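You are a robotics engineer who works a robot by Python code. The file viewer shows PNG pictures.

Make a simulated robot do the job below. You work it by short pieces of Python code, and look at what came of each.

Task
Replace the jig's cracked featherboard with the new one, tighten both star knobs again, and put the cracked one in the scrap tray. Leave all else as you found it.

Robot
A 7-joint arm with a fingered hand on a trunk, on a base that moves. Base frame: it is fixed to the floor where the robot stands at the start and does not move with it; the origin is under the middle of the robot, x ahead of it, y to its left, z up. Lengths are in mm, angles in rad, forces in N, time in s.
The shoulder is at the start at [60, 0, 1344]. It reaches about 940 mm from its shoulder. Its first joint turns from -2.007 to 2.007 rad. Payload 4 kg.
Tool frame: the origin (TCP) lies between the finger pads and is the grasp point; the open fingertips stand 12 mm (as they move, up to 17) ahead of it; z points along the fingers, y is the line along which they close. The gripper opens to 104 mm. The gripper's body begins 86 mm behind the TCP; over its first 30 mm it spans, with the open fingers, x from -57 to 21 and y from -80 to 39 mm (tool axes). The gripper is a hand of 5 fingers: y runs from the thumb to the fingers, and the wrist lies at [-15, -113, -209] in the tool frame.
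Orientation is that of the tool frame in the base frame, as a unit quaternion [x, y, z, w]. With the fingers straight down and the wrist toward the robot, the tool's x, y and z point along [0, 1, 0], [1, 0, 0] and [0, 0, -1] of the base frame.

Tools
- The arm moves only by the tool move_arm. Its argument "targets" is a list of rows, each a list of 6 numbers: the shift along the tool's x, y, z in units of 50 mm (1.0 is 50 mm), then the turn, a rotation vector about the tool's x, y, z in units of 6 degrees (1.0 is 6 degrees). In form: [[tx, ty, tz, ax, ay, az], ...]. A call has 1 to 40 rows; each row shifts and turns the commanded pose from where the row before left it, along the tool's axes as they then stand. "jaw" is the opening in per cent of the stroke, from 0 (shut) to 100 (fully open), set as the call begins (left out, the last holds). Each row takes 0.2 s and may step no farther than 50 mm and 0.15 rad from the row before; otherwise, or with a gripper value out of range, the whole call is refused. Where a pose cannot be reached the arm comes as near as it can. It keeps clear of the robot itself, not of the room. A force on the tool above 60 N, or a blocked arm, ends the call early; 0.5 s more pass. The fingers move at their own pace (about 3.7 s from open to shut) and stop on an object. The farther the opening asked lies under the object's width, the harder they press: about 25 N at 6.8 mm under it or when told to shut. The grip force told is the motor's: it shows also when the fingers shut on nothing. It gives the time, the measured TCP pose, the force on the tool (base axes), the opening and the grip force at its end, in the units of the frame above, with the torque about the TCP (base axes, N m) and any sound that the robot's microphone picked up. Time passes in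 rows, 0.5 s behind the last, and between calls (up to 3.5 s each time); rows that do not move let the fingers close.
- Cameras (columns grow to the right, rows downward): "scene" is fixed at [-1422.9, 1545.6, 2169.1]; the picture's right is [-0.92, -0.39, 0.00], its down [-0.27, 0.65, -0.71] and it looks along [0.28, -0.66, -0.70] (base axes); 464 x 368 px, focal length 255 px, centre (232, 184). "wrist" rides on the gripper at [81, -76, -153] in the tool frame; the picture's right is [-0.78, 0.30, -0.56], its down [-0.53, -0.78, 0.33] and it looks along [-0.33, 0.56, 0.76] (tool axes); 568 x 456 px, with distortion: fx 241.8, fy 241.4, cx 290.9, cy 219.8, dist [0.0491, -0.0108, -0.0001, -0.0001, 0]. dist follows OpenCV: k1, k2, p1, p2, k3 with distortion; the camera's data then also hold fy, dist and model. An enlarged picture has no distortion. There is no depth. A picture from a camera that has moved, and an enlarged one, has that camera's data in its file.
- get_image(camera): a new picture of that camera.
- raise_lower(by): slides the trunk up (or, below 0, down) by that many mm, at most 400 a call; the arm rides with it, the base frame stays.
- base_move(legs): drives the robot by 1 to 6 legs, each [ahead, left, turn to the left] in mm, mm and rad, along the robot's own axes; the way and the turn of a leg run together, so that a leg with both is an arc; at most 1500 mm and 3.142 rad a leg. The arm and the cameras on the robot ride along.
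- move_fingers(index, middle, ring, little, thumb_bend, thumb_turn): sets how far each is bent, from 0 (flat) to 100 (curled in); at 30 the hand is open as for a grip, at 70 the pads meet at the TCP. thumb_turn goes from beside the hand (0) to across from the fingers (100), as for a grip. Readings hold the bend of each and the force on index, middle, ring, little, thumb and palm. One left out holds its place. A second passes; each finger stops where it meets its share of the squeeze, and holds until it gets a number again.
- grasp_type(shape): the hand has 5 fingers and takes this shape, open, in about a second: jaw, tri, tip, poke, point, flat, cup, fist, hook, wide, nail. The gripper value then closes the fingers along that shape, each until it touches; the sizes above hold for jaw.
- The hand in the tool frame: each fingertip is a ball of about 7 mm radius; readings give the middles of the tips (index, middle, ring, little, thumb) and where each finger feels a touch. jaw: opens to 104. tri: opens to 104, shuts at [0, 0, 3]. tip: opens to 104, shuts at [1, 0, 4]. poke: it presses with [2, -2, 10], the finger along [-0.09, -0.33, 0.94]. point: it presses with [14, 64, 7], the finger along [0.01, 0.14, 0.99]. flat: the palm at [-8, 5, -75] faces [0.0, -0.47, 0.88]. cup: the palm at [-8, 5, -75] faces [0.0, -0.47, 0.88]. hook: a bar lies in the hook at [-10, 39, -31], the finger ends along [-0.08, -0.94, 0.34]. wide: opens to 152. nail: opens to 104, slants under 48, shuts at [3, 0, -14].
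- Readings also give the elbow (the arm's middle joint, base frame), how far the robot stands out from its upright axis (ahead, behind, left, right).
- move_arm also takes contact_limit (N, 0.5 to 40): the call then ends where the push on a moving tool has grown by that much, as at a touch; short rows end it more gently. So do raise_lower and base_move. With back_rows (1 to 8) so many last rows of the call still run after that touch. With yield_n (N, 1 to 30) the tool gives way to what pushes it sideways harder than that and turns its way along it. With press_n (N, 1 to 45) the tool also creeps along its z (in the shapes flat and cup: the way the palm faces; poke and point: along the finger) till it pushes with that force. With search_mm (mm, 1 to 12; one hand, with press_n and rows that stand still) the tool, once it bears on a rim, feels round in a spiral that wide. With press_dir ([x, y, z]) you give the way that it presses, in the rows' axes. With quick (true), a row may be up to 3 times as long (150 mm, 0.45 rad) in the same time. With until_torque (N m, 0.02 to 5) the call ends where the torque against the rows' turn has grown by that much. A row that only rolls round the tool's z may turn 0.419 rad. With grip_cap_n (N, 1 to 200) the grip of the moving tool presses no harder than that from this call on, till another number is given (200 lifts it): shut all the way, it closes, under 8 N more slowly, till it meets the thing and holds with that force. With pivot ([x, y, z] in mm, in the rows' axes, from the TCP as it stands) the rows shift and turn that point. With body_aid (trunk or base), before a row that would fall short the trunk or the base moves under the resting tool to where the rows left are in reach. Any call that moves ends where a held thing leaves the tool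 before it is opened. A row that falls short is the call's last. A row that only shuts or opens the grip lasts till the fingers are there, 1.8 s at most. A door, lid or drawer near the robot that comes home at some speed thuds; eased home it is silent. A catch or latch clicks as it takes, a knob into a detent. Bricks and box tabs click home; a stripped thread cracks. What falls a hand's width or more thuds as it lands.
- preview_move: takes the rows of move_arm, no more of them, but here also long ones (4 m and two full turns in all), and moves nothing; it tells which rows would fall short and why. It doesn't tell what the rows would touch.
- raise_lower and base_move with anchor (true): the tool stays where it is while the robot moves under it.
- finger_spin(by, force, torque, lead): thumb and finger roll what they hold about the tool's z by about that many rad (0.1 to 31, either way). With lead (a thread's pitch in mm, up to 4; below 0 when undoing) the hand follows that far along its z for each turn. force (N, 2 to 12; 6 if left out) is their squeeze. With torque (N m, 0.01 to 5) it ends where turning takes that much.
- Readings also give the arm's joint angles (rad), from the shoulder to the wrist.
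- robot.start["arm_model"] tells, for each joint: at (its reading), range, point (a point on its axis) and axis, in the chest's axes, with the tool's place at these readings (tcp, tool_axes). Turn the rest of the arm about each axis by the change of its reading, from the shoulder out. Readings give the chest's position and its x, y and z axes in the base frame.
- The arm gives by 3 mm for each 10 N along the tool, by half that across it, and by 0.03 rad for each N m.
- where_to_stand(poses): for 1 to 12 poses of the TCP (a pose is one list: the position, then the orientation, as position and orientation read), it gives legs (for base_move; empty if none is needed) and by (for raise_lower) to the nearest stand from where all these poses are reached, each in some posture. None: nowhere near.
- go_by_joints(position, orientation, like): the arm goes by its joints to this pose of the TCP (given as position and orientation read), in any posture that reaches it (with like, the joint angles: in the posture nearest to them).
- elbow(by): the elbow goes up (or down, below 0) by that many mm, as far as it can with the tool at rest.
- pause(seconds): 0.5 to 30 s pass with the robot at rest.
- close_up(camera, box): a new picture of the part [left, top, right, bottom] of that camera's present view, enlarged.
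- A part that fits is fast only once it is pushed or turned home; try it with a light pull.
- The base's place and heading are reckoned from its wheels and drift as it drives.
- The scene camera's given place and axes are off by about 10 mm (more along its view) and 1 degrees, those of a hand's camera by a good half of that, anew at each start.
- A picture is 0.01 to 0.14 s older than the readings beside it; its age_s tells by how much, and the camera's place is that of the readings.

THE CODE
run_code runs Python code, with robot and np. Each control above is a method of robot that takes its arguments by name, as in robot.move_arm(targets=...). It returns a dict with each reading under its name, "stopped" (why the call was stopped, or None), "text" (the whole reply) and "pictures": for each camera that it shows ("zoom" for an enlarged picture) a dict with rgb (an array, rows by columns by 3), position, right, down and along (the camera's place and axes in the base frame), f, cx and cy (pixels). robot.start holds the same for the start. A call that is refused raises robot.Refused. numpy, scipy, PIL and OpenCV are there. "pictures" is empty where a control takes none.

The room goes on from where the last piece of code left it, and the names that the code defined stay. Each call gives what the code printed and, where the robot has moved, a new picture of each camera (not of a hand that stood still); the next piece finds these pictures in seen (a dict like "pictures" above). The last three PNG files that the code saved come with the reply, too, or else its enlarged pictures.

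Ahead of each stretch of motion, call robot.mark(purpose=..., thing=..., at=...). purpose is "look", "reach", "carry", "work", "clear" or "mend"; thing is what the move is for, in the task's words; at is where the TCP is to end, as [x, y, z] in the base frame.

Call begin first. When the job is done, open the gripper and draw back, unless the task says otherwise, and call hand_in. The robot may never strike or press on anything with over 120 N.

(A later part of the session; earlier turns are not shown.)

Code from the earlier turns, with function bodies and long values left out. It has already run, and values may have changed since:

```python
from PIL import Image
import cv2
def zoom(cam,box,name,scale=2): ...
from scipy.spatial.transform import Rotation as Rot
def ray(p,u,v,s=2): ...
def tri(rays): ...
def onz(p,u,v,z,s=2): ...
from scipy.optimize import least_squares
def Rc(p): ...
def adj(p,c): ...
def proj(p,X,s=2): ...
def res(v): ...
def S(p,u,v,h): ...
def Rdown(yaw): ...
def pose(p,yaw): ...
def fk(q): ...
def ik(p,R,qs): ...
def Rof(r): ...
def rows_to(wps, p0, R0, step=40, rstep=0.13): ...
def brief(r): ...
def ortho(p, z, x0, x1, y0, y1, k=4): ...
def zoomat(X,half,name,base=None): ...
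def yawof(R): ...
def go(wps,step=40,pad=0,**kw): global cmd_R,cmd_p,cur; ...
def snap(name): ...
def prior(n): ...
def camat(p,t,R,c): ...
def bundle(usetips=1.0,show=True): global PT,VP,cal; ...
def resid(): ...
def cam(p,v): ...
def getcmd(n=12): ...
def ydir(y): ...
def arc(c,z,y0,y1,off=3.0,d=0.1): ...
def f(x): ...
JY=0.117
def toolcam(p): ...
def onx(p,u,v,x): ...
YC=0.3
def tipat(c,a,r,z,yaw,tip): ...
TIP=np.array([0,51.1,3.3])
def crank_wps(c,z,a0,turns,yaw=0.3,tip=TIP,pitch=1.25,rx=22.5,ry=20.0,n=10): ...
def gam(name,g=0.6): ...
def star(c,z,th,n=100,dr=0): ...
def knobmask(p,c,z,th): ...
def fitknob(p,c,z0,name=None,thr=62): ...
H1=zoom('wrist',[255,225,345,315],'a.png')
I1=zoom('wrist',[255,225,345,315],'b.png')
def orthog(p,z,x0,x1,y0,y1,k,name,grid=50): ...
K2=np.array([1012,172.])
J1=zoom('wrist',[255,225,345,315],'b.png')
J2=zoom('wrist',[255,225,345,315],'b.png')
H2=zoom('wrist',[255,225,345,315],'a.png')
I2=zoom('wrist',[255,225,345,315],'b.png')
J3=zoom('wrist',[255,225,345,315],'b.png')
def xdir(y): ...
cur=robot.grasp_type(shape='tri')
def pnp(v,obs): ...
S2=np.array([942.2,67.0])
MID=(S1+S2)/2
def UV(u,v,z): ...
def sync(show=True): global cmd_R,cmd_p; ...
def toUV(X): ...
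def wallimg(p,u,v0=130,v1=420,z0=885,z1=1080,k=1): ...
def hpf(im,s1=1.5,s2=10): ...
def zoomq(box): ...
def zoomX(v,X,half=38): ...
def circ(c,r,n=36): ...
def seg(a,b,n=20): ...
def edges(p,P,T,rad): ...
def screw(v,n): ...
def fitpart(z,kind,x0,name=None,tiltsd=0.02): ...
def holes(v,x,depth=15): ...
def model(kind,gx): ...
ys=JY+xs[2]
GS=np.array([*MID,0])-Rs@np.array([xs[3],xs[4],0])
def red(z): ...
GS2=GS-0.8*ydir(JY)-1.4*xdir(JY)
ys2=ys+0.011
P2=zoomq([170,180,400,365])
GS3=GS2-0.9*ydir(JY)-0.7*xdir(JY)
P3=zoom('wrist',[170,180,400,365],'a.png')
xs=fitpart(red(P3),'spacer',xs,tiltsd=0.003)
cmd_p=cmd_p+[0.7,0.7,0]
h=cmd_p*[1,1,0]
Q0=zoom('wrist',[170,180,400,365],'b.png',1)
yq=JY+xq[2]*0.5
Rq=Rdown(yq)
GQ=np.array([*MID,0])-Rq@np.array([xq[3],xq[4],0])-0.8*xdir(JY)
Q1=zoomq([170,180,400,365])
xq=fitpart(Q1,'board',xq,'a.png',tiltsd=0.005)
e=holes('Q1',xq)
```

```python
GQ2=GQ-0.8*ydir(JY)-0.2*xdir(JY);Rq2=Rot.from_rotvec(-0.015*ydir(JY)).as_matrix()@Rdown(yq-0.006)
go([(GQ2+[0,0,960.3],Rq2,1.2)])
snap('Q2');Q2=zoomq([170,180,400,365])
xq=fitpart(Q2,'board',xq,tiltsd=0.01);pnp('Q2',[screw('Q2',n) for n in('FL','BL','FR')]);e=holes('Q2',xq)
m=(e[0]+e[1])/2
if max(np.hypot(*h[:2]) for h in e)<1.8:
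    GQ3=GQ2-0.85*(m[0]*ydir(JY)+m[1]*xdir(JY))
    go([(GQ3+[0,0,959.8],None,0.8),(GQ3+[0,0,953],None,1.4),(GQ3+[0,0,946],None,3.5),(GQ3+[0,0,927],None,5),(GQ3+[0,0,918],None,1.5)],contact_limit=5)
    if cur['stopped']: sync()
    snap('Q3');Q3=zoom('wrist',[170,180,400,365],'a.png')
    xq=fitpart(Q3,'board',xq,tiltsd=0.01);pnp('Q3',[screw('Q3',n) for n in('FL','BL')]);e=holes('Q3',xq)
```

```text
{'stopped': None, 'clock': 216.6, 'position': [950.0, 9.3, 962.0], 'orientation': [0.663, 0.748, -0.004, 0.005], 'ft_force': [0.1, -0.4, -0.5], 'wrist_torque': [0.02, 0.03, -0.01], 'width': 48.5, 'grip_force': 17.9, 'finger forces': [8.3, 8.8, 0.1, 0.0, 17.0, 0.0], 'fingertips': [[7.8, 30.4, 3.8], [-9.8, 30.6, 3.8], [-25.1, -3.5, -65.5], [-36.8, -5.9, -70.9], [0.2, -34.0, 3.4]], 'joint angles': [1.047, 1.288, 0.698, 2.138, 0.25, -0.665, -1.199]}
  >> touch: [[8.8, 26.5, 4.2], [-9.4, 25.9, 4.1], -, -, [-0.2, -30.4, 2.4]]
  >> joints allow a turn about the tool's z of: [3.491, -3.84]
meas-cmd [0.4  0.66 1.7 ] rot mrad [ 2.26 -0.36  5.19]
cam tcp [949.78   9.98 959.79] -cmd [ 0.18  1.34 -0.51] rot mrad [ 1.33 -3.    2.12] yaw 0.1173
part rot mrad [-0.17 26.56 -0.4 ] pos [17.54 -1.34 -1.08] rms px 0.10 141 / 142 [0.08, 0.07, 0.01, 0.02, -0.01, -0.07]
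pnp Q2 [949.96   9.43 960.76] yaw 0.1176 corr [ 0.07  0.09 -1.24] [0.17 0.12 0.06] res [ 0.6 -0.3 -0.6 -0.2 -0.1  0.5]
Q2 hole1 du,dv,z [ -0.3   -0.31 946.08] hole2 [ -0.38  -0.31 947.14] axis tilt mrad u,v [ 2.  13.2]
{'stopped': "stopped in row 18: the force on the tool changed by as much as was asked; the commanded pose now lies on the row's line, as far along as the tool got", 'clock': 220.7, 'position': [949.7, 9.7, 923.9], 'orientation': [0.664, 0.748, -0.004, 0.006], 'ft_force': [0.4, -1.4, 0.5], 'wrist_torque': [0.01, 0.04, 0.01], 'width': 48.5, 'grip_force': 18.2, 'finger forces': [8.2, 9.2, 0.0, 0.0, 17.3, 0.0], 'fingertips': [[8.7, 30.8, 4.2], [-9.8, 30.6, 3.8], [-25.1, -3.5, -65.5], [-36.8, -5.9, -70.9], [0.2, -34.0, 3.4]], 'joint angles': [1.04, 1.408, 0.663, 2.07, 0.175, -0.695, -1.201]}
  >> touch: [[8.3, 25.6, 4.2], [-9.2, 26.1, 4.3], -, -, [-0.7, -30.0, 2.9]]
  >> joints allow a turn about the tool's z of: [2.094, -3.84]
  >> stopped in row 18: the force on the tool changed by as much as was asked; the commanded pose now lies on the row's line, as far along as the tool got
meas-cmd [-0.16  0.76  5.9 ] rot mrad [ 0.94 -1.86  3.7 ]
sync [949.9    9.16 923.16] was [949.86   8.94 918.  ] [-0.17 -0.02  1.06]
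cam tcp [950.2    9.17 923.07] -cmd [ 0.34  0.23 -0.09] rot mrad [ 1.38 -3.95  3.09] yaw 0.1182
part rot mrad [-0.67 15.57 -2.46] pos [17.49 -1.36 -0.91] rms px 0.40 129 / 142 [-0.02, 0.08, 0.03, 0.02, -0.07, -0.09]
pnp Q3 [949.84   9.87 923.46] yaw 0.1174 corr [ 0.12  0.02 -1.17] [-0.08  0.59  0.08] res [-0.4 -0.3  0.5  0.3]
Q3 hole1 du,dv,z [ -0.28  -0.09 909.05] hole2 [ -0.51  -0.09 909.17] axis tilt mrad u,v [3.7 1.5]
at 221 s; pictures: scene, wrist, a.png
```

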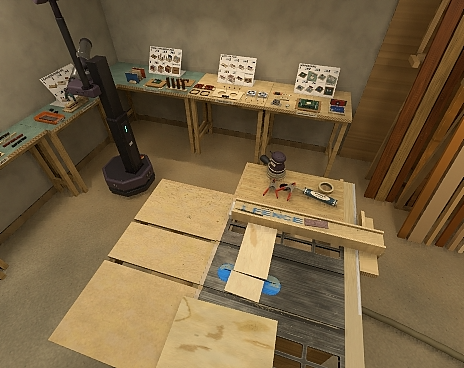

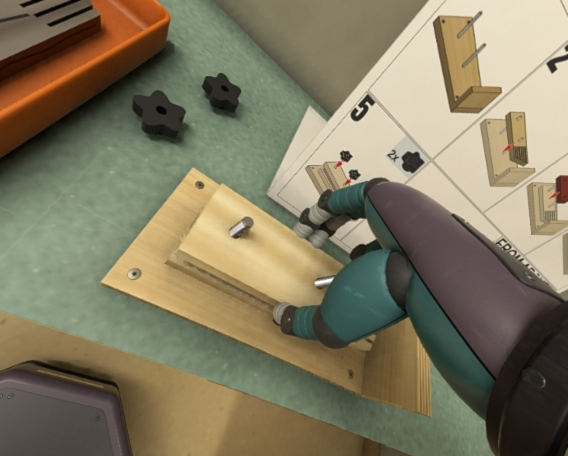

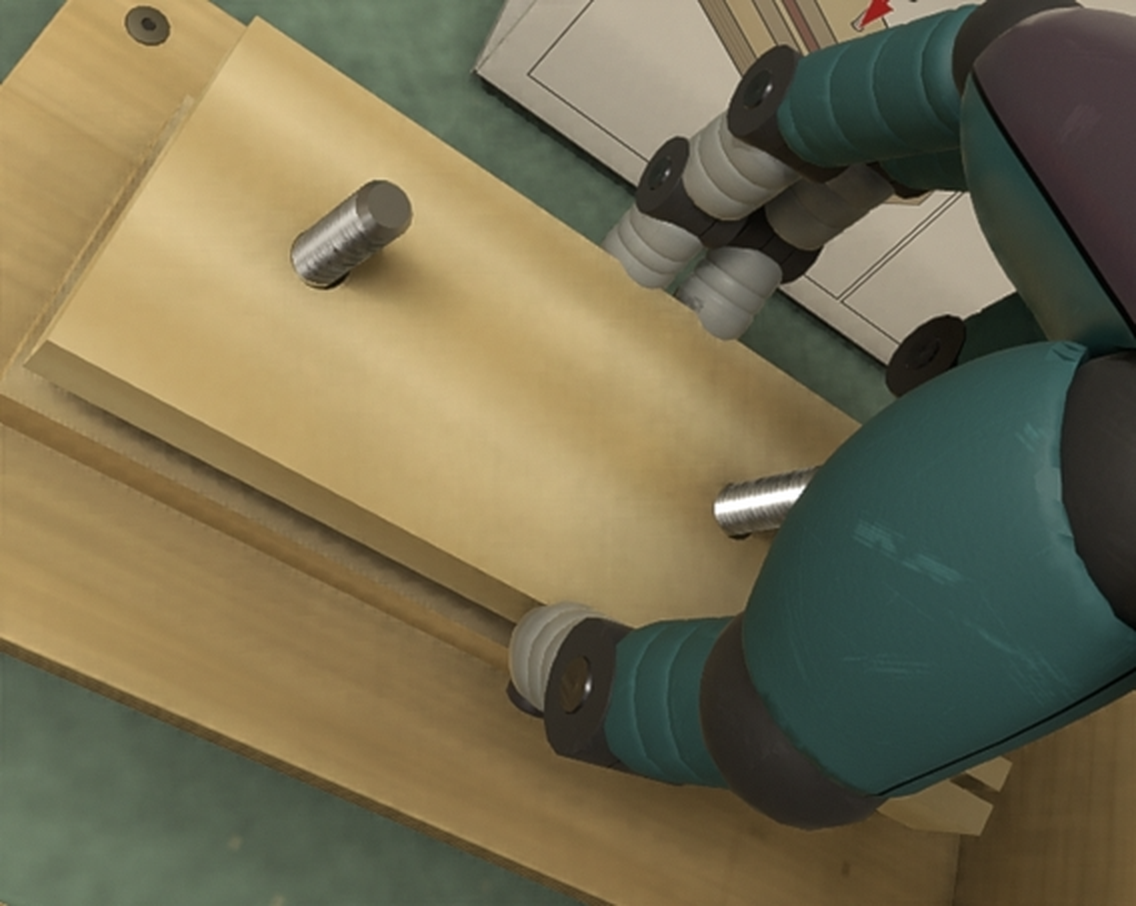

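```python
h=cmd_p*[1,1,0]
robot.mark(purpose='clear',thing='upper (sound) featherboard',at=(h+[0,0,950]).tolist())
go([],pad=1,jaw=72)
robot.mark(purpose='reach',thing='second star knob',at=[1012,172,878])
go([(h+[0,0,940],None,17),(h+[1,8,965],Rdown(JY)),([975,95,975],Rdown(0.12))],jaw=80)
cur=robot.grasp_type(shape='tip')
go([([1003,158,945],None,25),([*K2,915],None,18),([*K2,897],None,9)],jaw=52)
snap('R0');R0=zoom('wrist',[235,225,345,325],'a.png');gam('a.png')
def fitknob2(p,x0,name=None,tiltsd=0.01,zsd=0.5,skip=None):
    # edge fit of top outline, bore and lower outline; p is a camera in the frame wanted (tool frame, z down)
    g=dict(p);g['rgb']=(255*(p['rgb']/255.)**0.5).astype('u1');x=np.array(x0,float)
    a=np.linspace(0,2*np.pi,120,endpoint=False);r=17.6+3.5*np.cos(5*a);P=np.c_[r*np.cos(a),r*np.sin(a),0*a];T=np.roll(P,-1,0)-np.roll(P,1,0);T/=np.linalg.norm(T,axis=1)[:,None];Nn=np.c_[T[:,1],-T[:,0],0*a]
    Rx=lambda y:Rot.from_rotvec([y[0],y[1],0]).as_matrix()@Rot.from_euler('z',y[2]).as_matrix()
    for rad in (9,5,3,2):
        R=Rx(x);vd=p['position']-(P@R.T+x[3:]);vd[:,2]=0;fa=((Nn@R.T)*vd).sum(1)/np.linalg.norm(vd,axis=1)
        C,CT_=circ([0,0,0],4.25);lo=(fa>0.35)&(r>17)
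        PP=np.vstack([P[fa<-0.15],P[lo]+[0,0,12],C]);TT=np.vstack([T[fa<-0.15],T[lo],CT_]);I=np.r_[[0]*(fa<-0.15).sum(),[1]*lo.sum(),[2]*len(C)]
        Q,nn,ok=edges(g,PP@R.T+x[3:],TT@R.T,rad)
        f=lambda y:np.r_[(((proj(p,PP@Rx(y).T+y[3:],1)-Q)*nn).sum(1))[ok]/0.5,y[:2]/tiltsd,(y[5]-x0[5])/zsd]
        s=least_squares(f,x,loss='cauchy',x_scale=[.01]*3+[1]*3);x=s.x
    rr=s.fun[:-3]*.5;print('knob tilt mrad',x[:2]*1000,'lobe deg %.1f'%np.degrees(x[2]),'top',x[3:],'rms %.2f'%rr.std(),[round(float(np.median(rr[I[ok]==i])),2) for i in np.unique(I[ok])])
    if name:
        im=cv2.resize(g['rgb'],None,fx=2,fy=2,interpolation=cv2.INTER_CUBIC)
        for q in proj(p,PP@Rx(x).T+x[3:],2): cv2.circle(im,(int(q[0]),int(q[1])),2,(0,255,0),-1)
        Image.fromarray(im).save(name)
    return x
k0=[0,0,-np.pi/2,0.5,3,-2.5]
for z in (H1,I1,J1,J2,H2,I2,J3): fitknob2(toolcam(z),k0,tiltsd=0.05,zsd=1)
kk=fitknob2(toolcam(R0),[0,0,-np.pi/2,0.5,3,17],'a.png',zsd=1)
```

```text
{'stopped': None, 'clock': 222.1, 'position': [950.7, 9.6, 923.5], 'orientation': [0.664, 0.748, -0.004, 0.006], 'ft_force': [-0.2, 0.7, -0.3], 'wrist_torque': [-0.01, 0.0, 0.02], 'width': 77.6, 'grip_force': 0.1, 'finger forces': [0.1, 0.0, 0.0, 0.0, 0.0, 0.0], 'fingertips': [[8.6, 44.8, 4.6], [-8.0, 45.5, 4.8], [-24.7, -6.1, -57.3], [-36.9, -8.4, -62.9], [0.4, -46.2, 3.3]], 'joint angles': [1.04, 1.41, 0.661, 2.065, 0.173, -0.691, -1.201]}
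  >> mean force: [-0.12, -0.21, 0.5]
  >> joints allow a turn about the tool's z of: [2.094, -3.84]
meas-cmd [0.84 0.66 0.34] rot mrad [ 0.94 -1.86  3.7 ]
{'stopped': None, 'clock': 223.9, 'position': [975.5, 94.8, 974.9], 'orientation': [0.664, 0.747, 0.0, 0.0], 'ft_force': [-1.2, 0.8, 0.5], 'wrist_torque': [-0.02, -0.01, 0.0], 'width': 85.4, 'grip_force': 0.1, 'finger forces': [0.0, 0.0, 0.1, 0.0, 0.0, 0.0], 'fingertips': [[8.6, 48.2, 4.1], [-8.1, 48.9, 4.4], [-25.2, -6.3, -56.1], [-37.0, -8.8, -62.1], [0.1, -50.2, 2.4]], 'joint angles': [0.799, 1.285, 0.777, 2.101, 0.468, -0.78, -1.175]}
  >> joints allow a turn about the tool's z of: [5.411, -3.84]
meas-cmd [ 0.5 -0.2 -0.1] rot mrad [ 0.    0.   -2.49]
{'stopped': None, 'clock': 227.6, 'position': [1012.1, 171.9, 895.6], 'orientation': [0.664, 0.747, 0.0, 0.0], 'ft_force': [-0.1, 0.1, -0.4], 'wrist_torque': [-0.02, 0.01, 0.0], 'width': 53.1, 'grip_force': 0.0, 'finger forces': [0.0, 0.0, 0.0, 0.0, 0.0, 0.0], 'fingertips': [[-0.6, 34.6, 5.0], [-9.0, -4.0, -46.6], [-24.8, -7.2, -55.5], [-35.7, -7.8, -62.3], [-0.4, -35.1, 3.4]], 'joint angles': [0.545, 1.525, 0.757, 1.82, 0.471, -0.846, -1.15]}
  >> joints allow a turn about the tool's z of: [2.967, -3.665]
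meas-cmd [ 0.1 -0.1 -1.4] rot mrad [ 0.    0.   -2.49]
cam tcp [1010.6   171.79  896.15] -cmd [-1.4  -0.21 -0.85] rot mrad [-2.67 -3.07 -4.49] yaw 0.1155
knob tilt mrad [-15.01 -58.51] lobe deg -88.6 top [-0.78  3.01 -2.76] rms 0.50 [0.02, 0.11, 0.33]
knob tilt mrad [  -3.21 -100.48] lobe deg -88.6 top [-0.1   3.37 -2.67] rms 0.34 [0.0, 0.0, 0.31]
knob tilt mrad [  2.93 -43.93] lobe deg -88.1 top [-0.    3.71 -2.53] rms 0.30 [-0.0, 0.1, 0.29]
knob tilt mrad [ 1.28 -4.85] lobe deg -88.8 top [-0.03  3.73 -3.2 ] rms 0.36 [-0.02, -0.0, 0.29]
knob tilt mrad [-5.99 -8.16] lobe deg -90.6 top [ 0.12  3.55 -2.02] rms 0.43 [-0.01, 0.1, 0.29]
knob tilt mrad [-1.3  -2.98] lobe deg -89.8 top [ 0.38  3.46 -1.96] rms 0.30 [-0.0, 0.07, 0.3]
knob tilt mrad [-2.94 -0.69] lobe deg -88.3 top [-0.14  3.23 -2.82] rms 0.31 [-0.01, 0.02, 0.25]
knob tilt mrad [1.41 3.14] lobe deg -88.7 top [-0.55  3.61 15.76] rms 0.23 [0.0, 0.01, 0.2]
at 228 s; pictures: scene, wrist, a.png
```

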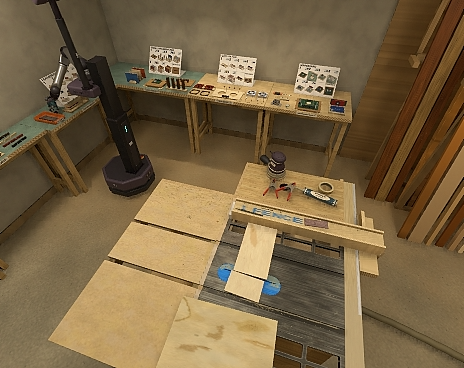

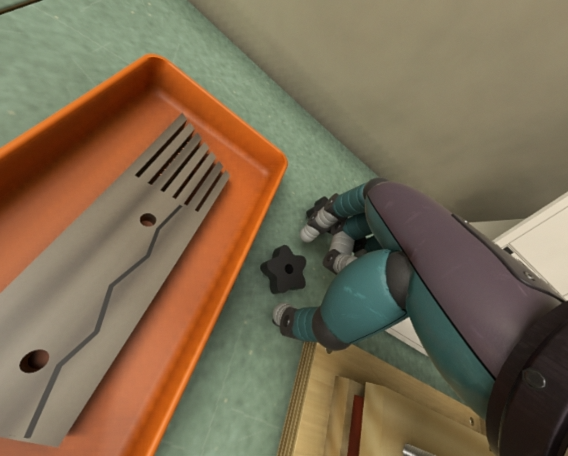

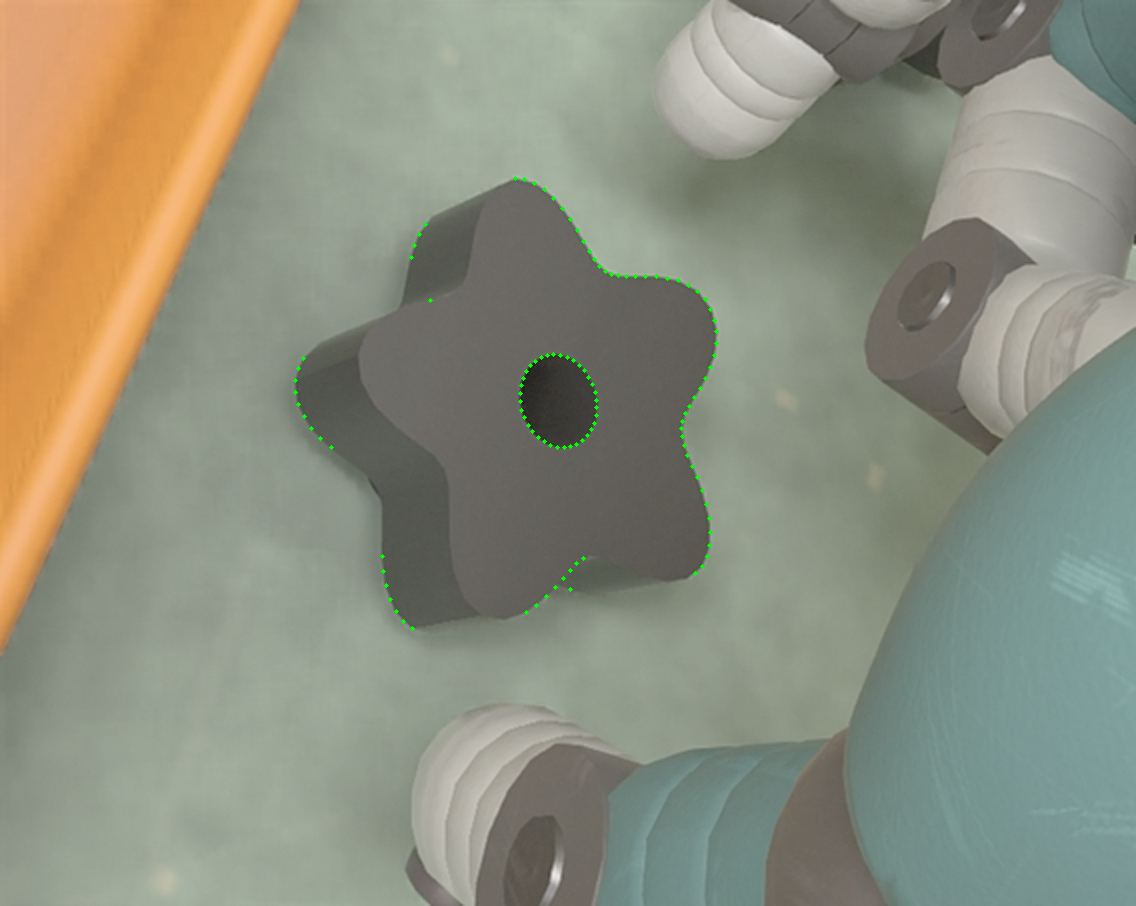

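```python
go([([K2[0]+0.3,K2[1]-0.5,878.3],None,6.5)])
go([],pad=2,jaw=0,grip_cap_n=15)
R1=zoomq([255,225,345,315]);kk=fitknob2(toolcam(R1),k0,tiltsd=0.05,zsd=1)
yk=0.7;Rk=Rdown(yk);GK=np.array([*S2,0])-Rk@np.array([kk[3],kk[4],0])
robot.mark(purpose='carry',thing='second star knob',at=[GK[0],GK[1],946])
go([([*K2,892],None,14),([1008,168,930],Rdown(0.2)),([985,135,972],Rdown(0.45)),(GK+[5,8,980],Rk),(GK+[0,0,976],None),(GK+[0,0,969],None,3.5)])
def knobpos(v,x,S,depth=20):
    t,R=VP[v] if v in VP else prior(v);Rp=Rot.from_rotvec([x[0],x[1],0]).as_matrix()
    top=t+R@x[3:];bot=t+R@(x[3:]+Rp@[0,0,depth]);ax_=R@Rp@[0,0,1];l=R@[np.cos(x[2]),np.sin(x[2]),0]
    print(v,'top',top-[*S,0],'bottom',bot-[*S,0],'axis',ax_[:2]*1000,'lobe %.1f'%(np.degrees(np.arctan2(l[1],l[0]))%72));return bot-[*S,0],ax_
snap('R2');R2=zoomq([255,225,345,315]);kk=fitknob2(toolcam(R2),kk,'a.png',tiltsd=0.05,zsd=1)
pnp('R2',[screw('R2',n) for n in('FL','BL')]);knobpos('R2',kk,S2)
```

```text
{'stopped': None, 'clock': 228.7, 'position': [1012.4, 171.2, 877.0], 'orientation': [0.664, 0.747, -0.001, -0.001], 'ft_force': [-0.1, 0.6, -0.5], 'wrist_torque': [0.03, 0.02, -0.03], 'width': 53.1, 'grip_force': 0.1, 'finger forces': [0.0, 0.0, 0.0, 0.0, 0.0, 0.1], 'fingertips': [[-0.6, 34.6, 5.0], [-9.0, -4.0, -46.6], [-24.8, -7.2, -55.5], [-35.7, -7.8, -62.3], [-0.4, -35.1, 3.4]], 'joint angles': [0.538, 1.571, 0.735, 1.78, 0.433, -0.836, -1.134]}
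  >> joints allow a turn about the tool's z of: [2.618, -3.665]
meas-cmd [ 0.1 -0.3 -1.3] rot mrad [-0.17  2.82 -2.49]
{'stopped': None, 'clock': 230.8, 'position': [1012.6, 171.1, 877.0], 'orientation': [0.664, 0.747, -0.001, -0.001], 'ft_force': [-1.2, -0.2, 0.0], 'wrist_torque': [-0.02, -0.03, -0.02], 'width': 29.1, 'grip_force': 15.2, 'finger forces': [13.2, 0.0, 0.1, 0.1, 12.6, 0.0], 'fingertips': [[0.7, 19.3, 4.6], [-9.3, -3.5, -55.1], [-25.0, -7.4, -61.7], [-36.1, -8.1, -68.8], [-0.7, -25.9, 3.4]], 'joint angles': [0.538, 1.571, 0.735, 1.78, 0.431, -0.836, -1.133]}
  >> mean force: [0.26, 0.08, 0.08]
  >> touch: [[1.6, 15.2, 4.1], -, -, -, [2.3, -20.0, 3.2]]
  >> joints allow a turn about the tool's z of: [2.618, -3.665]
meas-cmd [ 0.3 -0.4 -1.3] rot mrad [-0.17  2.82 -2.49]
knob tilt mrad [-4.41  7.54] lobe deg -86.6 top [ 2.18  1.28 -4.37] rms 0.38 [0.0, 0.0, 0.29]
{'stopped': None, 'clock': 233.0, 'position': [942.8, 64.9, 969.3], 'orientation': [0.422, 0.907, -0.001, 0.0], 'ft_force': [0.1, -0.9, 0.5], 'wrist_torque': [0.02, -0.01, 0.01], 'width': 28.6, 'grip_force': 15.1, 'finger forces': [13.1, 0.1, 0.0, 0.0, 12.7, 0.1], 'fingertips': [[0.7, 19.3, 4.6], [-8.7, -2.9, -58.8], [-24.6, -4.4, -64.9], [-36.3, -6.4, -70.3], [-0.7, -25.9, 3.4]], 'joint angles': [0.998, 1.241, 0.702, 2.075, 0.12, -0.246, -1.48]}
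  >> touch: [[2.1, 15.5, 3.5], -, -, -, [2.0, -19.3, 3.4]]
  >> joints allow a turn about the tool's z of: [3.316, -3.316]
meas-cmd [0.17 0.39 0.3 ] rot mrad [-1.81  0.84 -0.16]
cam tcp [942.88  65.11 968.06] -cmd [ 0.25  0.61 -0.94] rot mrad [-1.69 -1.29 -2.15] yaw 0.6979
knob tilt mrad [-6.23  8.26] lobe deg -86.7 top [ 2.1   1.38 -4.2 ] rms 0.41 [-0.01, 0.0, 0.21]
pnp R2 [942.22  64.89 968.93] yaw 0.6982 corr [ 0.05  0.06 -0.6 ] [-0.55  0.06  0.14] res [-0.4 -0.3  0.4  0.3]
R2 top [ -0.27   0.4  973.13] bottom [ -0.28   0.57 953.13] axis [-0.37  8.63] lobe 0.7
at 233 s; pictures: scene, wrist, a.png
```

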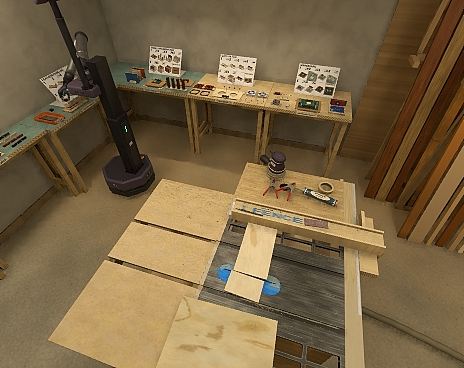

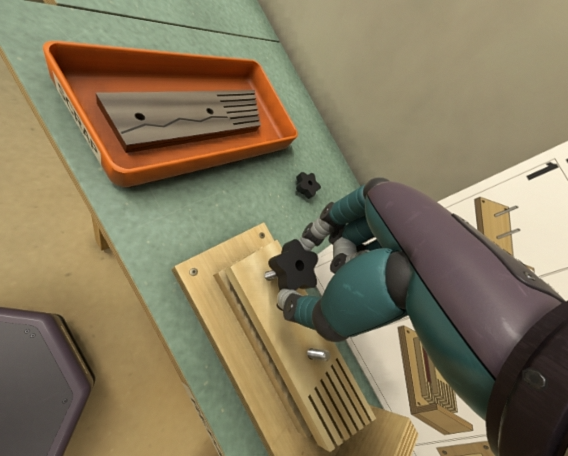

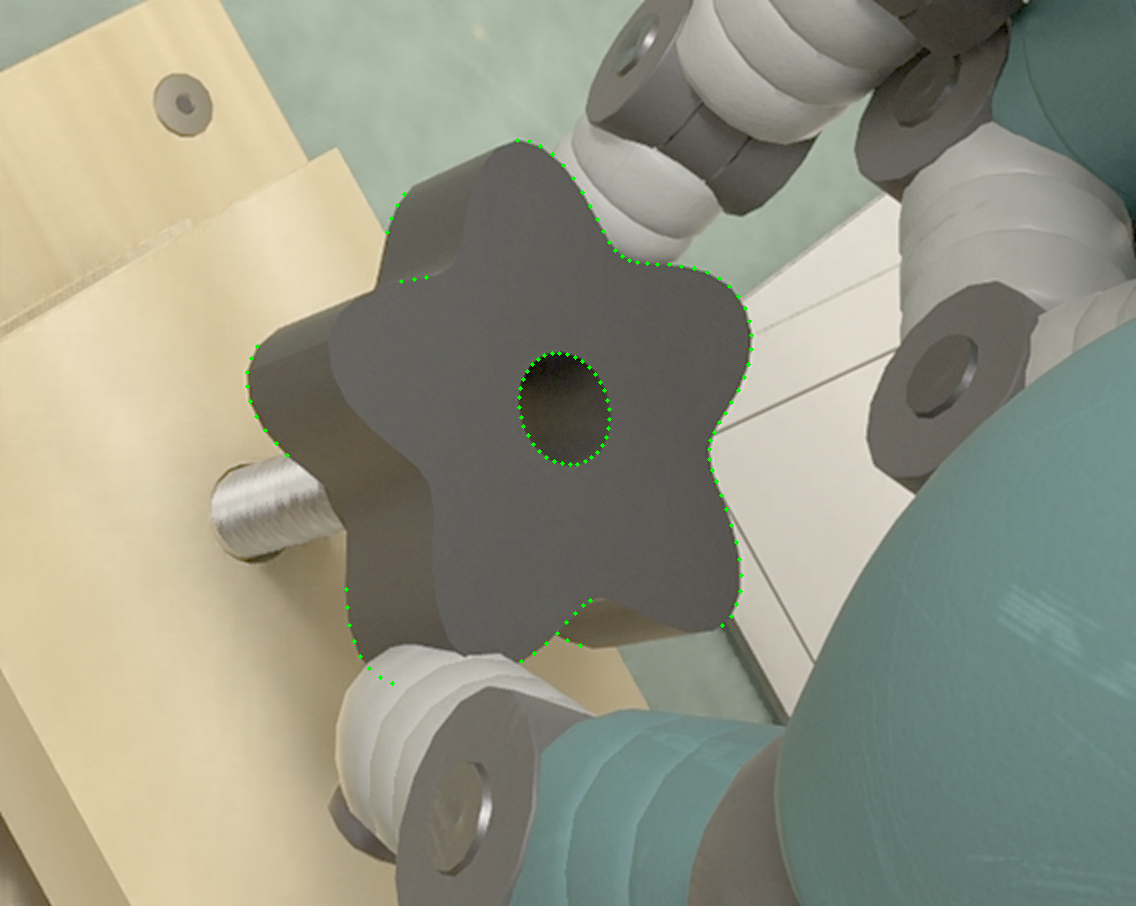

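```python
GK2=GK+[0.2,-0.4,0]
go([(GK2+[0,0,964],None,2.5),(GK2+[0,0,958],None,1.5),(GK2+[0,0,949],None,3),(GK2+[0,0,941],None,1.3)],contact_limit=4)
if cur['stopped']: sync()
snap('R3');R3=zoomq([255,225,345,315]);kk=fitknob2(toolcam(R3),kk,'a.png',tiltsd=0.05,zsd=1)
pnp('R3',[screw('R3',n) for n in('FL','BL')]);knobpos('R3',kk,S2)
```

```text
{'stopped': "stopped in row 16: the force on the tool changed by as much as was asked; the commanded pose now lies on the row's line, as far along as the tool got", 'clock': 236.8, 'position': [942.8, 64.7, 943.5], 'orientation': [0.422, 0.907, -0.001, 0.0], 'ft_force': [-0.4, 2.2, -0.5], 'wrist_torque': [0.01, -0.03, 0.02], 'width': 28.2, 'grip_force': 15.3, 'finger forces': [15.5, 0.0, 0.0, 0.0, 12.8, 0.0], 'fingertips': [[0.5, 19.4, 3.8], [-8.0, -3.8, -58.8], [-24.8, -4.1, -65.4], [-36.3, -6.4, -70.3], [0.8, -23.4, 2.4]], 'joint angles': [0.998, 1.323, 0.681, 2.033, 0.077, -0.267, -1.491]}
  >> touch: [[0.1, 15.9, 4.4], -, -, -, [1.4, -19.0, 1.8]]
  >> joints allow a turn about the tool's z of: [2.269, -3.316]
  >> stopped in row 16: the force on the tool changed by as much as was asked; the commanded pose now lies on the row's line, as far along as the tool got
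meas-cmd [-0.03  0.59  2.5 ] rot mrad [-1.81  0.84 -0.16]
sync [943.08  64.04 944.25] was [942.83  64.11 941.  ] [-0.13  0.09  0.85]
cam tcp [942.27  63.88 944.01] -cmd [-0.56 -0.23 -0.24] rot mrad [-0.65 -2.75 -4.81] yaw 0.6952
knob tilt mrad [-1.27  1.27] lobe deg -83.6 top [ 1.88  2.21 -4.2 ] rms 0.38 [0.01, 0.02, 0.3]
pnp R3 [942.33  64.05 943.75] yaw 0.6965 corr [-0.07  0.11 -0.99] [-0.3  -0.18 -0.17] res [-0.3 -0.5  0.3  0.7]
R3 top [  0.62  -0.08 947.95] bottom [  0.64  -0.07 927.95] axis [1.   0.49] lobe 69.5
at 237 s; pictures: scene, wrist, a.png
```

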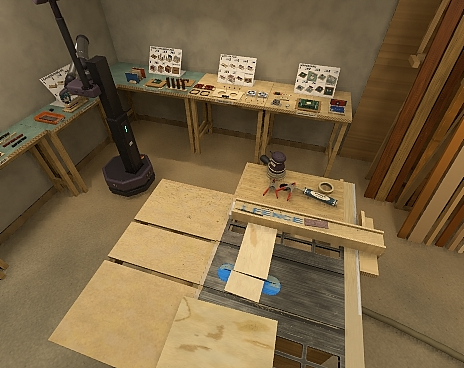

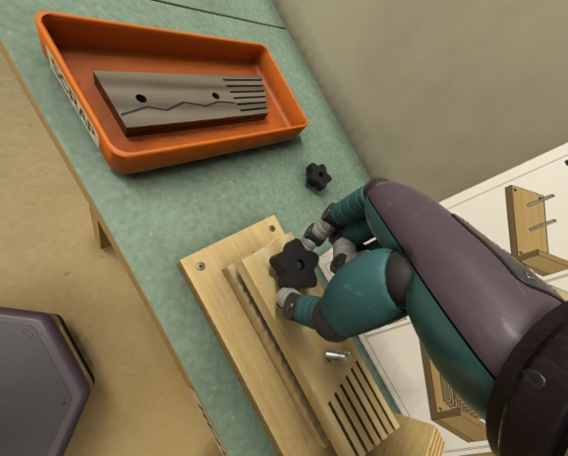

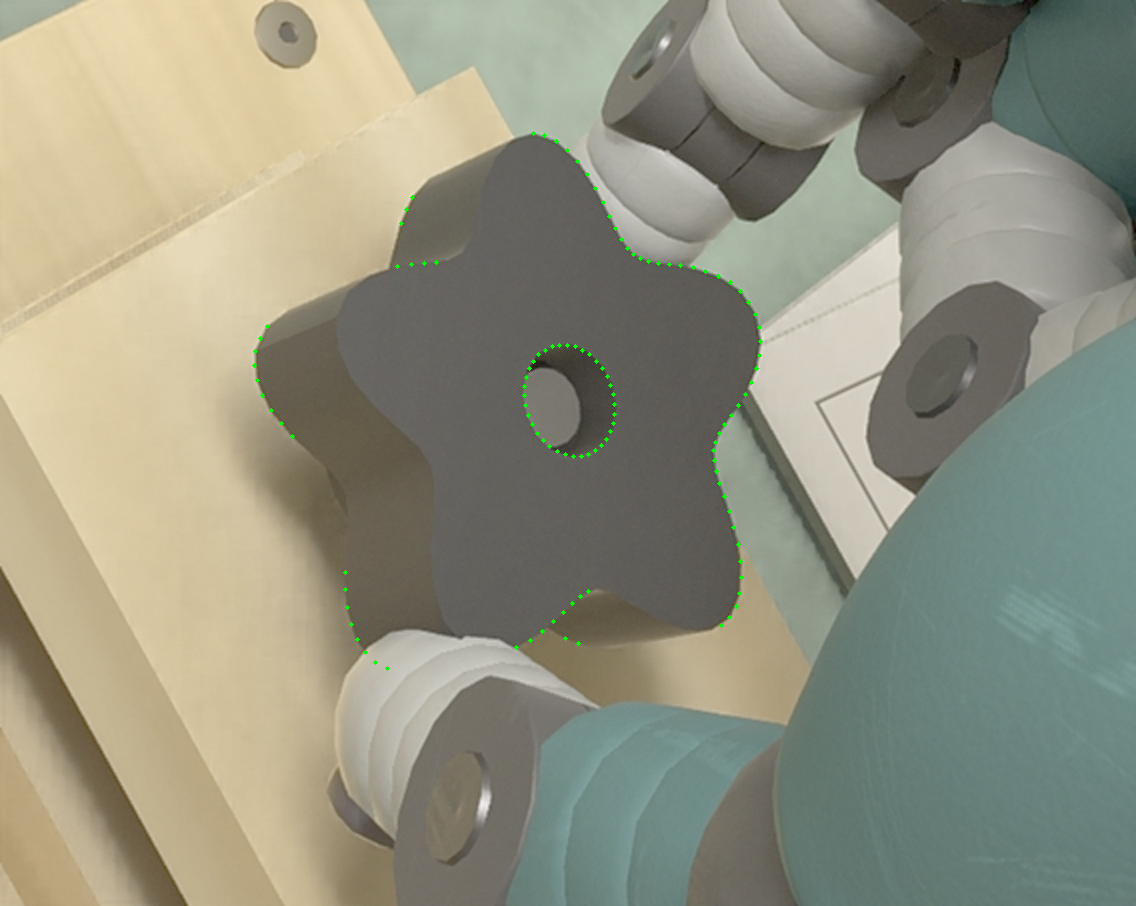

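```python
def arc2(c,z0,z1,y0,y1,off,d=0.1):
    n=max(1,int(np.ceil(abs(y1-y0)/d)))
    return [(np.array([c[0],c[1],z])-Rdown(y)@np.array([off[0],off[1],0]),Rdown(y)) for y,z in zip(np.linspace(y0,y1,n+1)[1:],np.linspace(z0,z1,n+1)[1:])]
robot.mark(purpose='work',thing='second star knob',at=[940,66,941])
off=[1.9,2.3];c=(cmd_p+Rk@[*off,0])[:2];print(c)
go(arc2(c,cmd_p[2]-0.5,cmd_p[2]-0.5,yk,-0.15,off),pad=1,press_n=3)
sync()
snap('R4');R4=zoomq([255,225,345,315]);kk=fitknob2(toolcam(R4),kk,'a.png',tiltsd=0.05,zsd=1)
pnp('R4',[screw('R4',n) for n in('FL','BL')]);knobpos('R4',kk,S2)
```

```text
[943.36  67.04]
{'stopped': None, 'clock': 239.2, 'position': [940.1, 65.1, 943.9], 'orientation': [0.756, 0.654, 0.0, 0.001], 'ft_force': [1.3, 3.8, 1.6], 'wrist_torque': [-0.01, -0.04, 0.03], 'width': 28.3, 'grip_force': 14.8, 'finger forces': [17.0, 0.0, 0.0, 0.0, 13.1, 0.0], 'fingertips': [[0.5, 19.4, 3.8], [-8.2, -3.2, -57.3], [-24.8, -4.1, -65.4], [-36.3, -6.4, -70.3], [-0.5, -24.1, 1.5]], 'joint angles': [0.911, 1.478, 0.794, 2.157, 0.401, -1.073, -1.079]}
  >> touch: [[0.3, 16.1, 4.5], -, -, -, [0.5, -19.2, 2.3]]
  >> joints allow a turn about the tool's z of: [2.094, -4.189]
meas-cmd [-0.7  -0.41  0.15] rot mrad [-1.52 -1.3   5.57]
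sync [940.43  64.27 942.95] was [940.8   65.51 943.75] [-0.48  0.02  0.91]
cam tcp [939.89  64.45 941.87] -cmd [-0.92 -1.06 -1.07] rot mrad [-3.49 -4.    3.63] yaw -0.1464
knob tilt mrad [2.36 3.52] lobe deg -87.4 top [ 1.32  1.98 -4.64] rms 0.47 [0.01, 0.07, 0.38]
pnp R4 [940.51  65.39 943.06] yaw -0.1448 corr [0.09 0.08 0.55] [0.25 0.38 0.15] res [ 0.3  0.1 -0.4 -0.2]
R4 top [  0.45  -0.57 947.7 ] bottom [  0.46  -0.54 927.7 ] axis [0.75 1.41] lobe 25.1
at 239 s; pictures: scene, wrist, a.png
```

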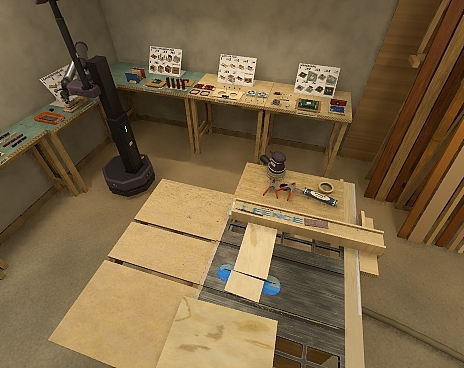

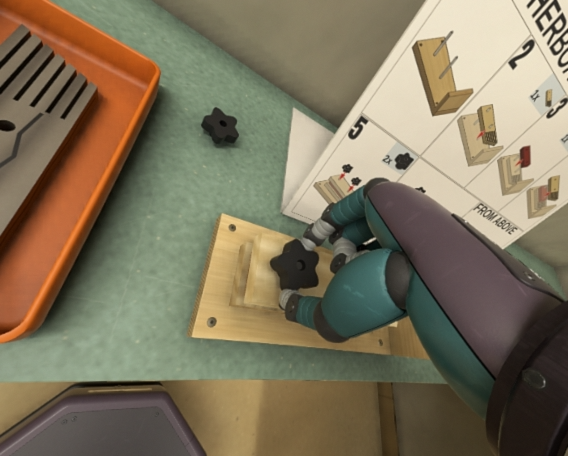

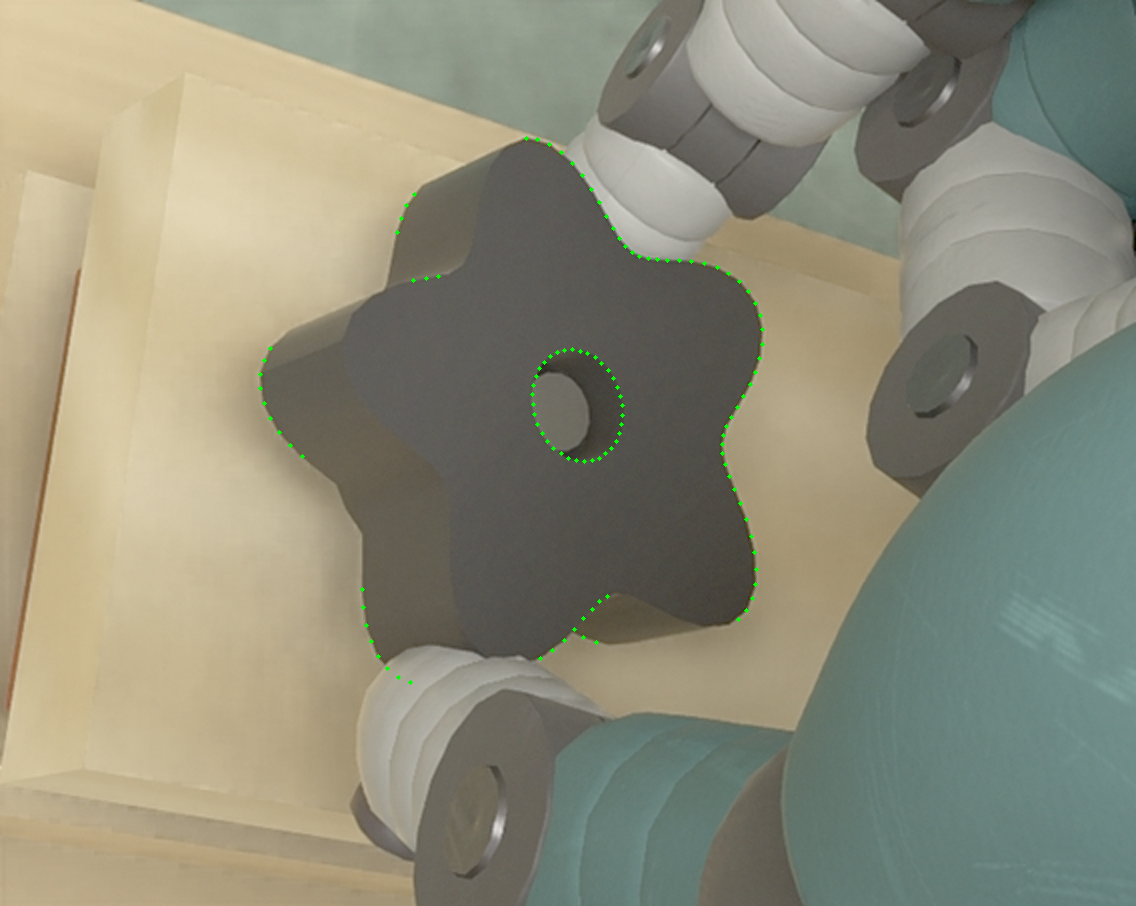

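```python
def crank_wps(c,z,a0,turns,yaw=0.3,tip=TIP,pitch=1.25,rx=22.3,ry=18.8,y0=-1.2,n=12):
    R=Rdown(yaw);N=int(round(abs(turns)*n));w=[]
    for i in range(1,N+1):
        t=turns*i/N;a=a0+2*np.pi*t-yaw
        w.append((np.array([c[0],c[1],z+pitch*t])+R@(np.array([rx*np.sin(a),y0+ry*np.cos(a),0])-tip),R))
    return w
def knobstate(v,S,z0,name='a.png',scr=('FL','BL')):
    snap(v);pnp(v,[screw(v,n) for n in scr]);z=zoomX(v,[*S,z0-5],36);zt,th=fitknob(cam(z,v),S,z0)
    t,R=VP[v];l=R.T@[np.cos(th),np.sin(th),0]
    x=fitknob2(toolcam(z),[0,0,np.arctan2(l[1],l[0]),*(R.T@(np.array([*S,zt])-t))],name,tiltsd=0.005,zsd=0.5);b,_=knobpos(v,x,S)
    l=R@[np.cos(x[2]),np.sin(x[2]),0];return b[2]+20,np.degrees(np.arctan2(l[1],l[0]))%72
av=np.radians(-11);e=tipat(S2,av,22,942,YC,TIP)
go([(cmd_p+[-0.3,0.3,0.4],None,0.15),(e,Rdown(YC),3.6)],jaw=85)
go(crank_wps(S2,942,av,-3))
print(knobstate('R5',S2,945))
```

```text
{'stopped': None, 'clock': 244.8, 'position': [915.2, 47.4, 945.5], 'orientation': [0.593, 0.805, -0.004, 0.0], 'ft_force': [1.8, -1.7, 0.1], 'wrist_torque': [0.02, -0.02, -0.1], 'width': 89.8, 'grip_force': 0.1, 'finger forces': [1.4, 0.0, 0.0, 0.0, 0.0, 0.0], 'fingertips': [[-0.3, 52.0, 3.7], [-8.7, -4.0, -46.8], [-24.8, -7.4, -56.2], [-36.2, -9.5, -62.1], [-0.4, -52.1, 3.4]], 'joint angles': [1.037, 1.361, 0.668, 2.19, 0.12, -0.665, -1.26]}
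  >> touch: [[4.3, 47.1, -3.1], -, -, -, -]
  >> joints allow a turn about the tool's z of: [1.745, -3.84]
meas-cmd [ 0.22 -0.3   0.2 ] rot mrad [-6.44  4.75  1.  ]
{'stopped': None, 'clock': 252.6, 'position': [912.6, 46.9, 942.1], 'orientation': [0.593, 0.805, 0.0, 0.001], 'ft_force': [2.2, 2.3, -1.8], 'wrist_torque': [-0.03, 0.07, 0.04], 'width': 88.6, 'grip_force': 0.1, 'finger forces': [3.2, 0.0, 0.0, 0.0, 0.1, 0.0], 'fingertips': [[-0.3, 54.5, 3.9], [-8.7, -4.0, -46.8], [-24.8, -7.4, -56.2], [-36.2, -9.5, -62.1], [-0.4, -52.1, 3.4]], 'joint angles': [1.079, 1.388, 0.684, 2.197, 0.117, -0.67, -1.306]}
  >> touch: [[-0.8, 47.6, -1.9], -, -, -, -]
  >> joints allow a turn about the tool's z of: [1.571, -3.84]
meas-cmd [1.42 0.52 0.55] rot mrad [-1.19 -1.61  1.  ]
cam tcp [910.57  45.85 941.52] -cmd [-0.6  -0.53 -0.03] rot mrad [ 0.58 -4.64 -3.23] yaw 0.2968
pnp R5 [911.35  46.64 941.86] yaw 0.3040 corr [0.04 0.37 5.13] [-0.1   0.26  0.13] res [ 2.1  1.9 -2.6 -2.4]
knob top z 944.35 lobe 20.0
knob tilt mrad [ 0.41 -0.85] lobe deg 87.1 top [10.25 36.48 -2.22] rms 0.54 [0.01, 0.06, 0.31]
R5 top [  0.89   0.34 944.16] bottom [  0.94   0.32 924.16] axis [ 2.61 -1.19] lobe 20.3
(np.float64(944.155882894165), np.float64(20.3128009966859))
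at 253 s; pictures: scene, wrist, a.png
```

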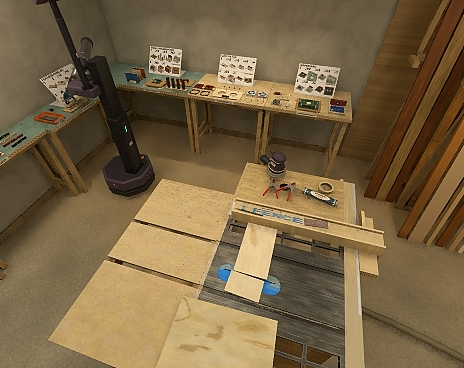

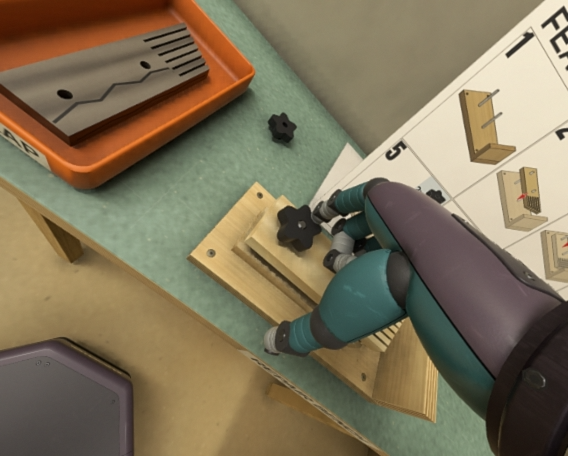

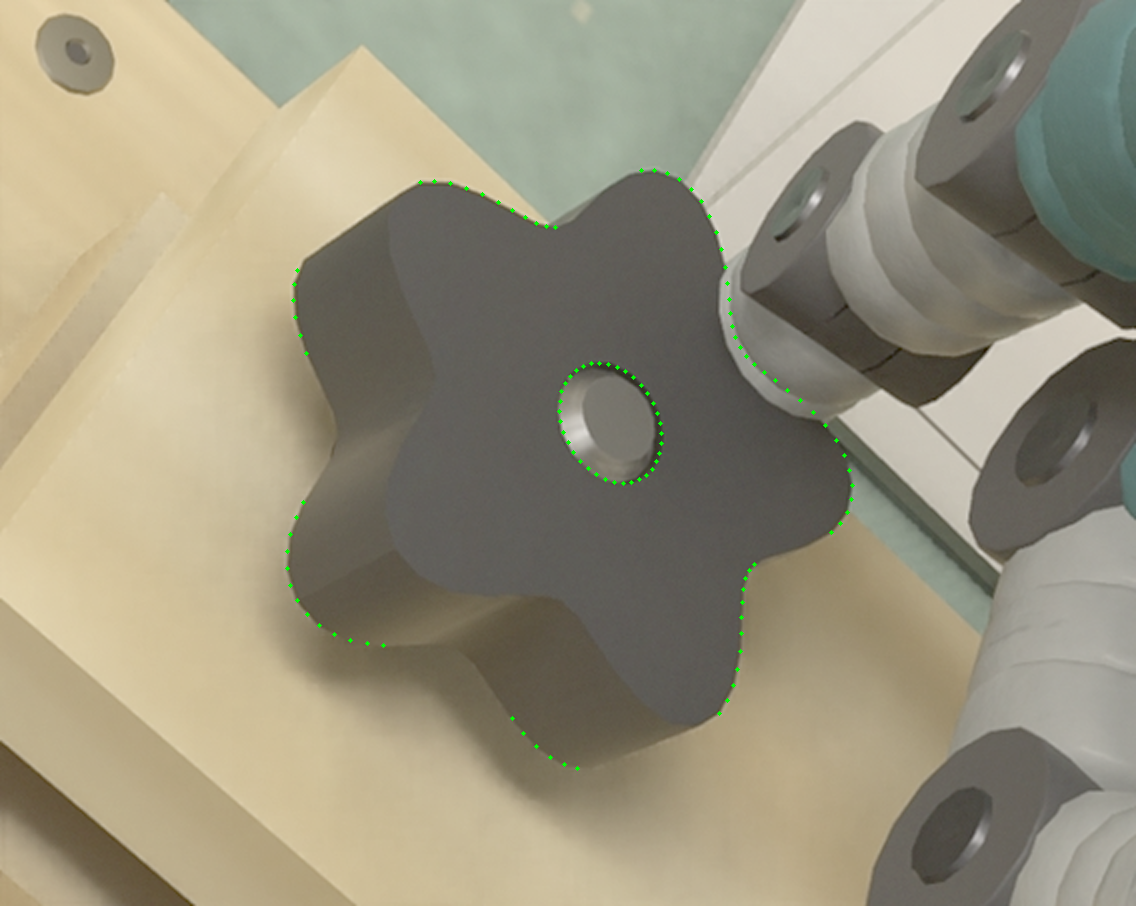

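```python
go(crank_wps(S2,938.3,av,-0.77))
kz,kl=knobstate('R6',S2,944,'b.png')
yv=(kl+36-40)%72+40;print('valley',yv);yt=np.radians(yv)
S2c=S2+[0.5,0]
gt=np.array([*S2c,941])-Rdown(yt)@[0.5,3,0]
# index stays outside the lobes while the hand comes round over the knob
tp=np.array([*S2c,938]);ws=[]
for f,rr in [(0.25,27),(0.5,35),(0.75,42)]:
    y=YC+(yt-YC)*f;ws.append((tp+rr*ydir(yt)-Rdown(y)@TIP,Rdown(y)))
go(ws+[(gt,Rdown(yt))],jaw=66)
go([],pad=2,jaw=0,grip_cap_n=25)
snap('R7');R7=zoomq([255,225,345,315]);kk=fitknob2(toolcam(R7),k0,'a.png',tiltsd=0.005,zsd=1)
pnp('R7',[screw('R7',n) for n in('FL','FR')]);knobpos('R7',kk,S2)
```

```text
{'stopped': None, 'clock': 255.6, 'position': [896.7, 73.8, 940.0], 'orientation': [0.593, 0.805, 0.0, -0.001], 'ft_force': [-2.2, 1.8, -0.8], 'wrist_torque': [-0.02, 0.08, 0.11], 'width': 87.1, 'grip_force': 0.1, 'finger forces': [2.8, 0.0, 0.1, 0.0, 0.0, 0.1], 'fingertips': [[-0.5, 49.1, 4.1], [-8.7, -4.0, -46.8], [-24.9, -7.4, -55.0], [-36.2, -9.5, -62.1], [-0.4, -52.1, 3.4]], 'joint angles': [1.044, 1.445, 0.7, 2.238, 0.136, -0.775, -1.321]}
  >> touch: [[-4.3, 52.0, 3.9], -, -, -, -]
  >> joints allow a turn about the tool's z of: [1.222, -4.014]
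meas-cmd [-0.56  1.67 -0.64] rot mrad [1.19 1.61 1.  ]
cam tcp [895.92  72.29 940.3 ] -cmd [-1.35  0.16 -0.34] rot mrad [-0.05 -2.02  1.21] yaw 0.3012
pnp R6 [895.57  73.09 941.84] yaw 0.3114 corr [ 0.11  1.1  10.28] [-1.06  0.35  1.53] res [ 4.2  4.5 -5.1 -5.6]
knob top z 942.00 lobe 51.8
knob tilt mrad [-0.17  2.18] lobe deg 58.3 top [-20.7   41.57  -0.46] rms 0.82 [0.19, -0.01, 0.09]
R6 top [ -0.72  -0.88 942.26] bottom [ -0.75  -0.83 922.26] axis [-1.41  2.81] lobe 49.5
valley 85.51085479972261
{'stopped': None, 'clock': 259.0, 'position': [942.1, 62.8, 941.4], 'orientation': [0.041, 0.999, 0.001, -0.001], 'ft_force': [-0.5, -0.9, -1.2], 'wrist_torque': [-0.01, 0.0, 0.03], 'width': 67.7, 'grip_force': 0.0, 'finger forces': [0.0, 0.1, 0.0, 0.0, 0.0, 0.1], 'fingertips': [[0.6, 41.2, 3.8], [-9.0, -3.3, -46.7], [-24.9, -7.4, -55.0], [-36.3, -8.4, -60.4], [-0.2, -43.0, 3.8]], 'joint angles': [0.949, 1.346, 0.71, 1.759, -0.265, 0.442, -1.751]}
  >> joints allow a turn about the tool's z of: [3.665, -2.618]
meas-cmd [-0.86 -1.17  0.4 ] rot mrad [ 2.08  1.92 -3.69]
{'stopped': None, 'clock': 262.1, 'position': [944.5, 64.3, 941.6], 'orientation': [0.042, 0.999, 0.002, 0.0], 'ft_force': [2.4, 2.4, 0.5], 'wrist_torque': [0.1, 0.05, 0.04], 'width': 34.2, 'grip_force': 24.9, 'finger forces': [20.4, 0.0, 0.0, 0.1, 23.3, 0.0], 'fingertips': [[14.9, 21.4, 4.1], [-8.7, -3.2, -58.2], [-25.0, -5.6, -63.9], [-36.6, -7.4, -69.2], [-6.9, -14.9, 0.9]], 'joint angles': [0.949, 1.349, 0.712, 1.758, -0.265, 0.442, -1.752]}
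  >> mean force: [0.29, 1.15, -0.13]
  >> touch: [[11.8, 20.1, 4.7], -, -, -, [-3.6, -12.8, 1.3]]
  >> joints allow a turn about the tool's z of: [3.665, -2.618]
meas-cmd [1.54 0.33 0.6 ] rot mrad [ 4.   -0.16 -5.68]
cam tcp [944.19  63.89 939.23] -cmd [ 1.22 -0.08 -1.77] rot mrad [ 3.51 -2.18 -6.53] yaw 1.4859
knob tilt mrad [10.54  0.74] lobe deg -81.6 top [ 0.66  3.52 -3.45] rms 0.62 [0.0, 0.25, -0.57]
code54:26: RuntimeWarning: invalid value encountered in scalar divide
  return (n,z,2*(w*xx).sum()/w.sum()-.5,2*(w*yy).sum()/w.sum()-.5)
Traceback (most recent call last):
  File "code70", line 14, in <module>
    pnp('R7',[screw('R7',n) for n in('FL','FR')]);knobpos('R7',kk,S2)
    ~~~^^^^^^^^^^^^^^^^^^^^^^^^^^^^^^^^^^^^^^^^^^
  File "code38", line 7, in pnp
    s=least_squares(f,np.zeros(6),x_scale=[1e-3]*3+[1]*3);d=s.x
ValueError: Residuals are not finite in the initial point.
at 262 s; pictures: scene, wrist, b.png, a.png
```

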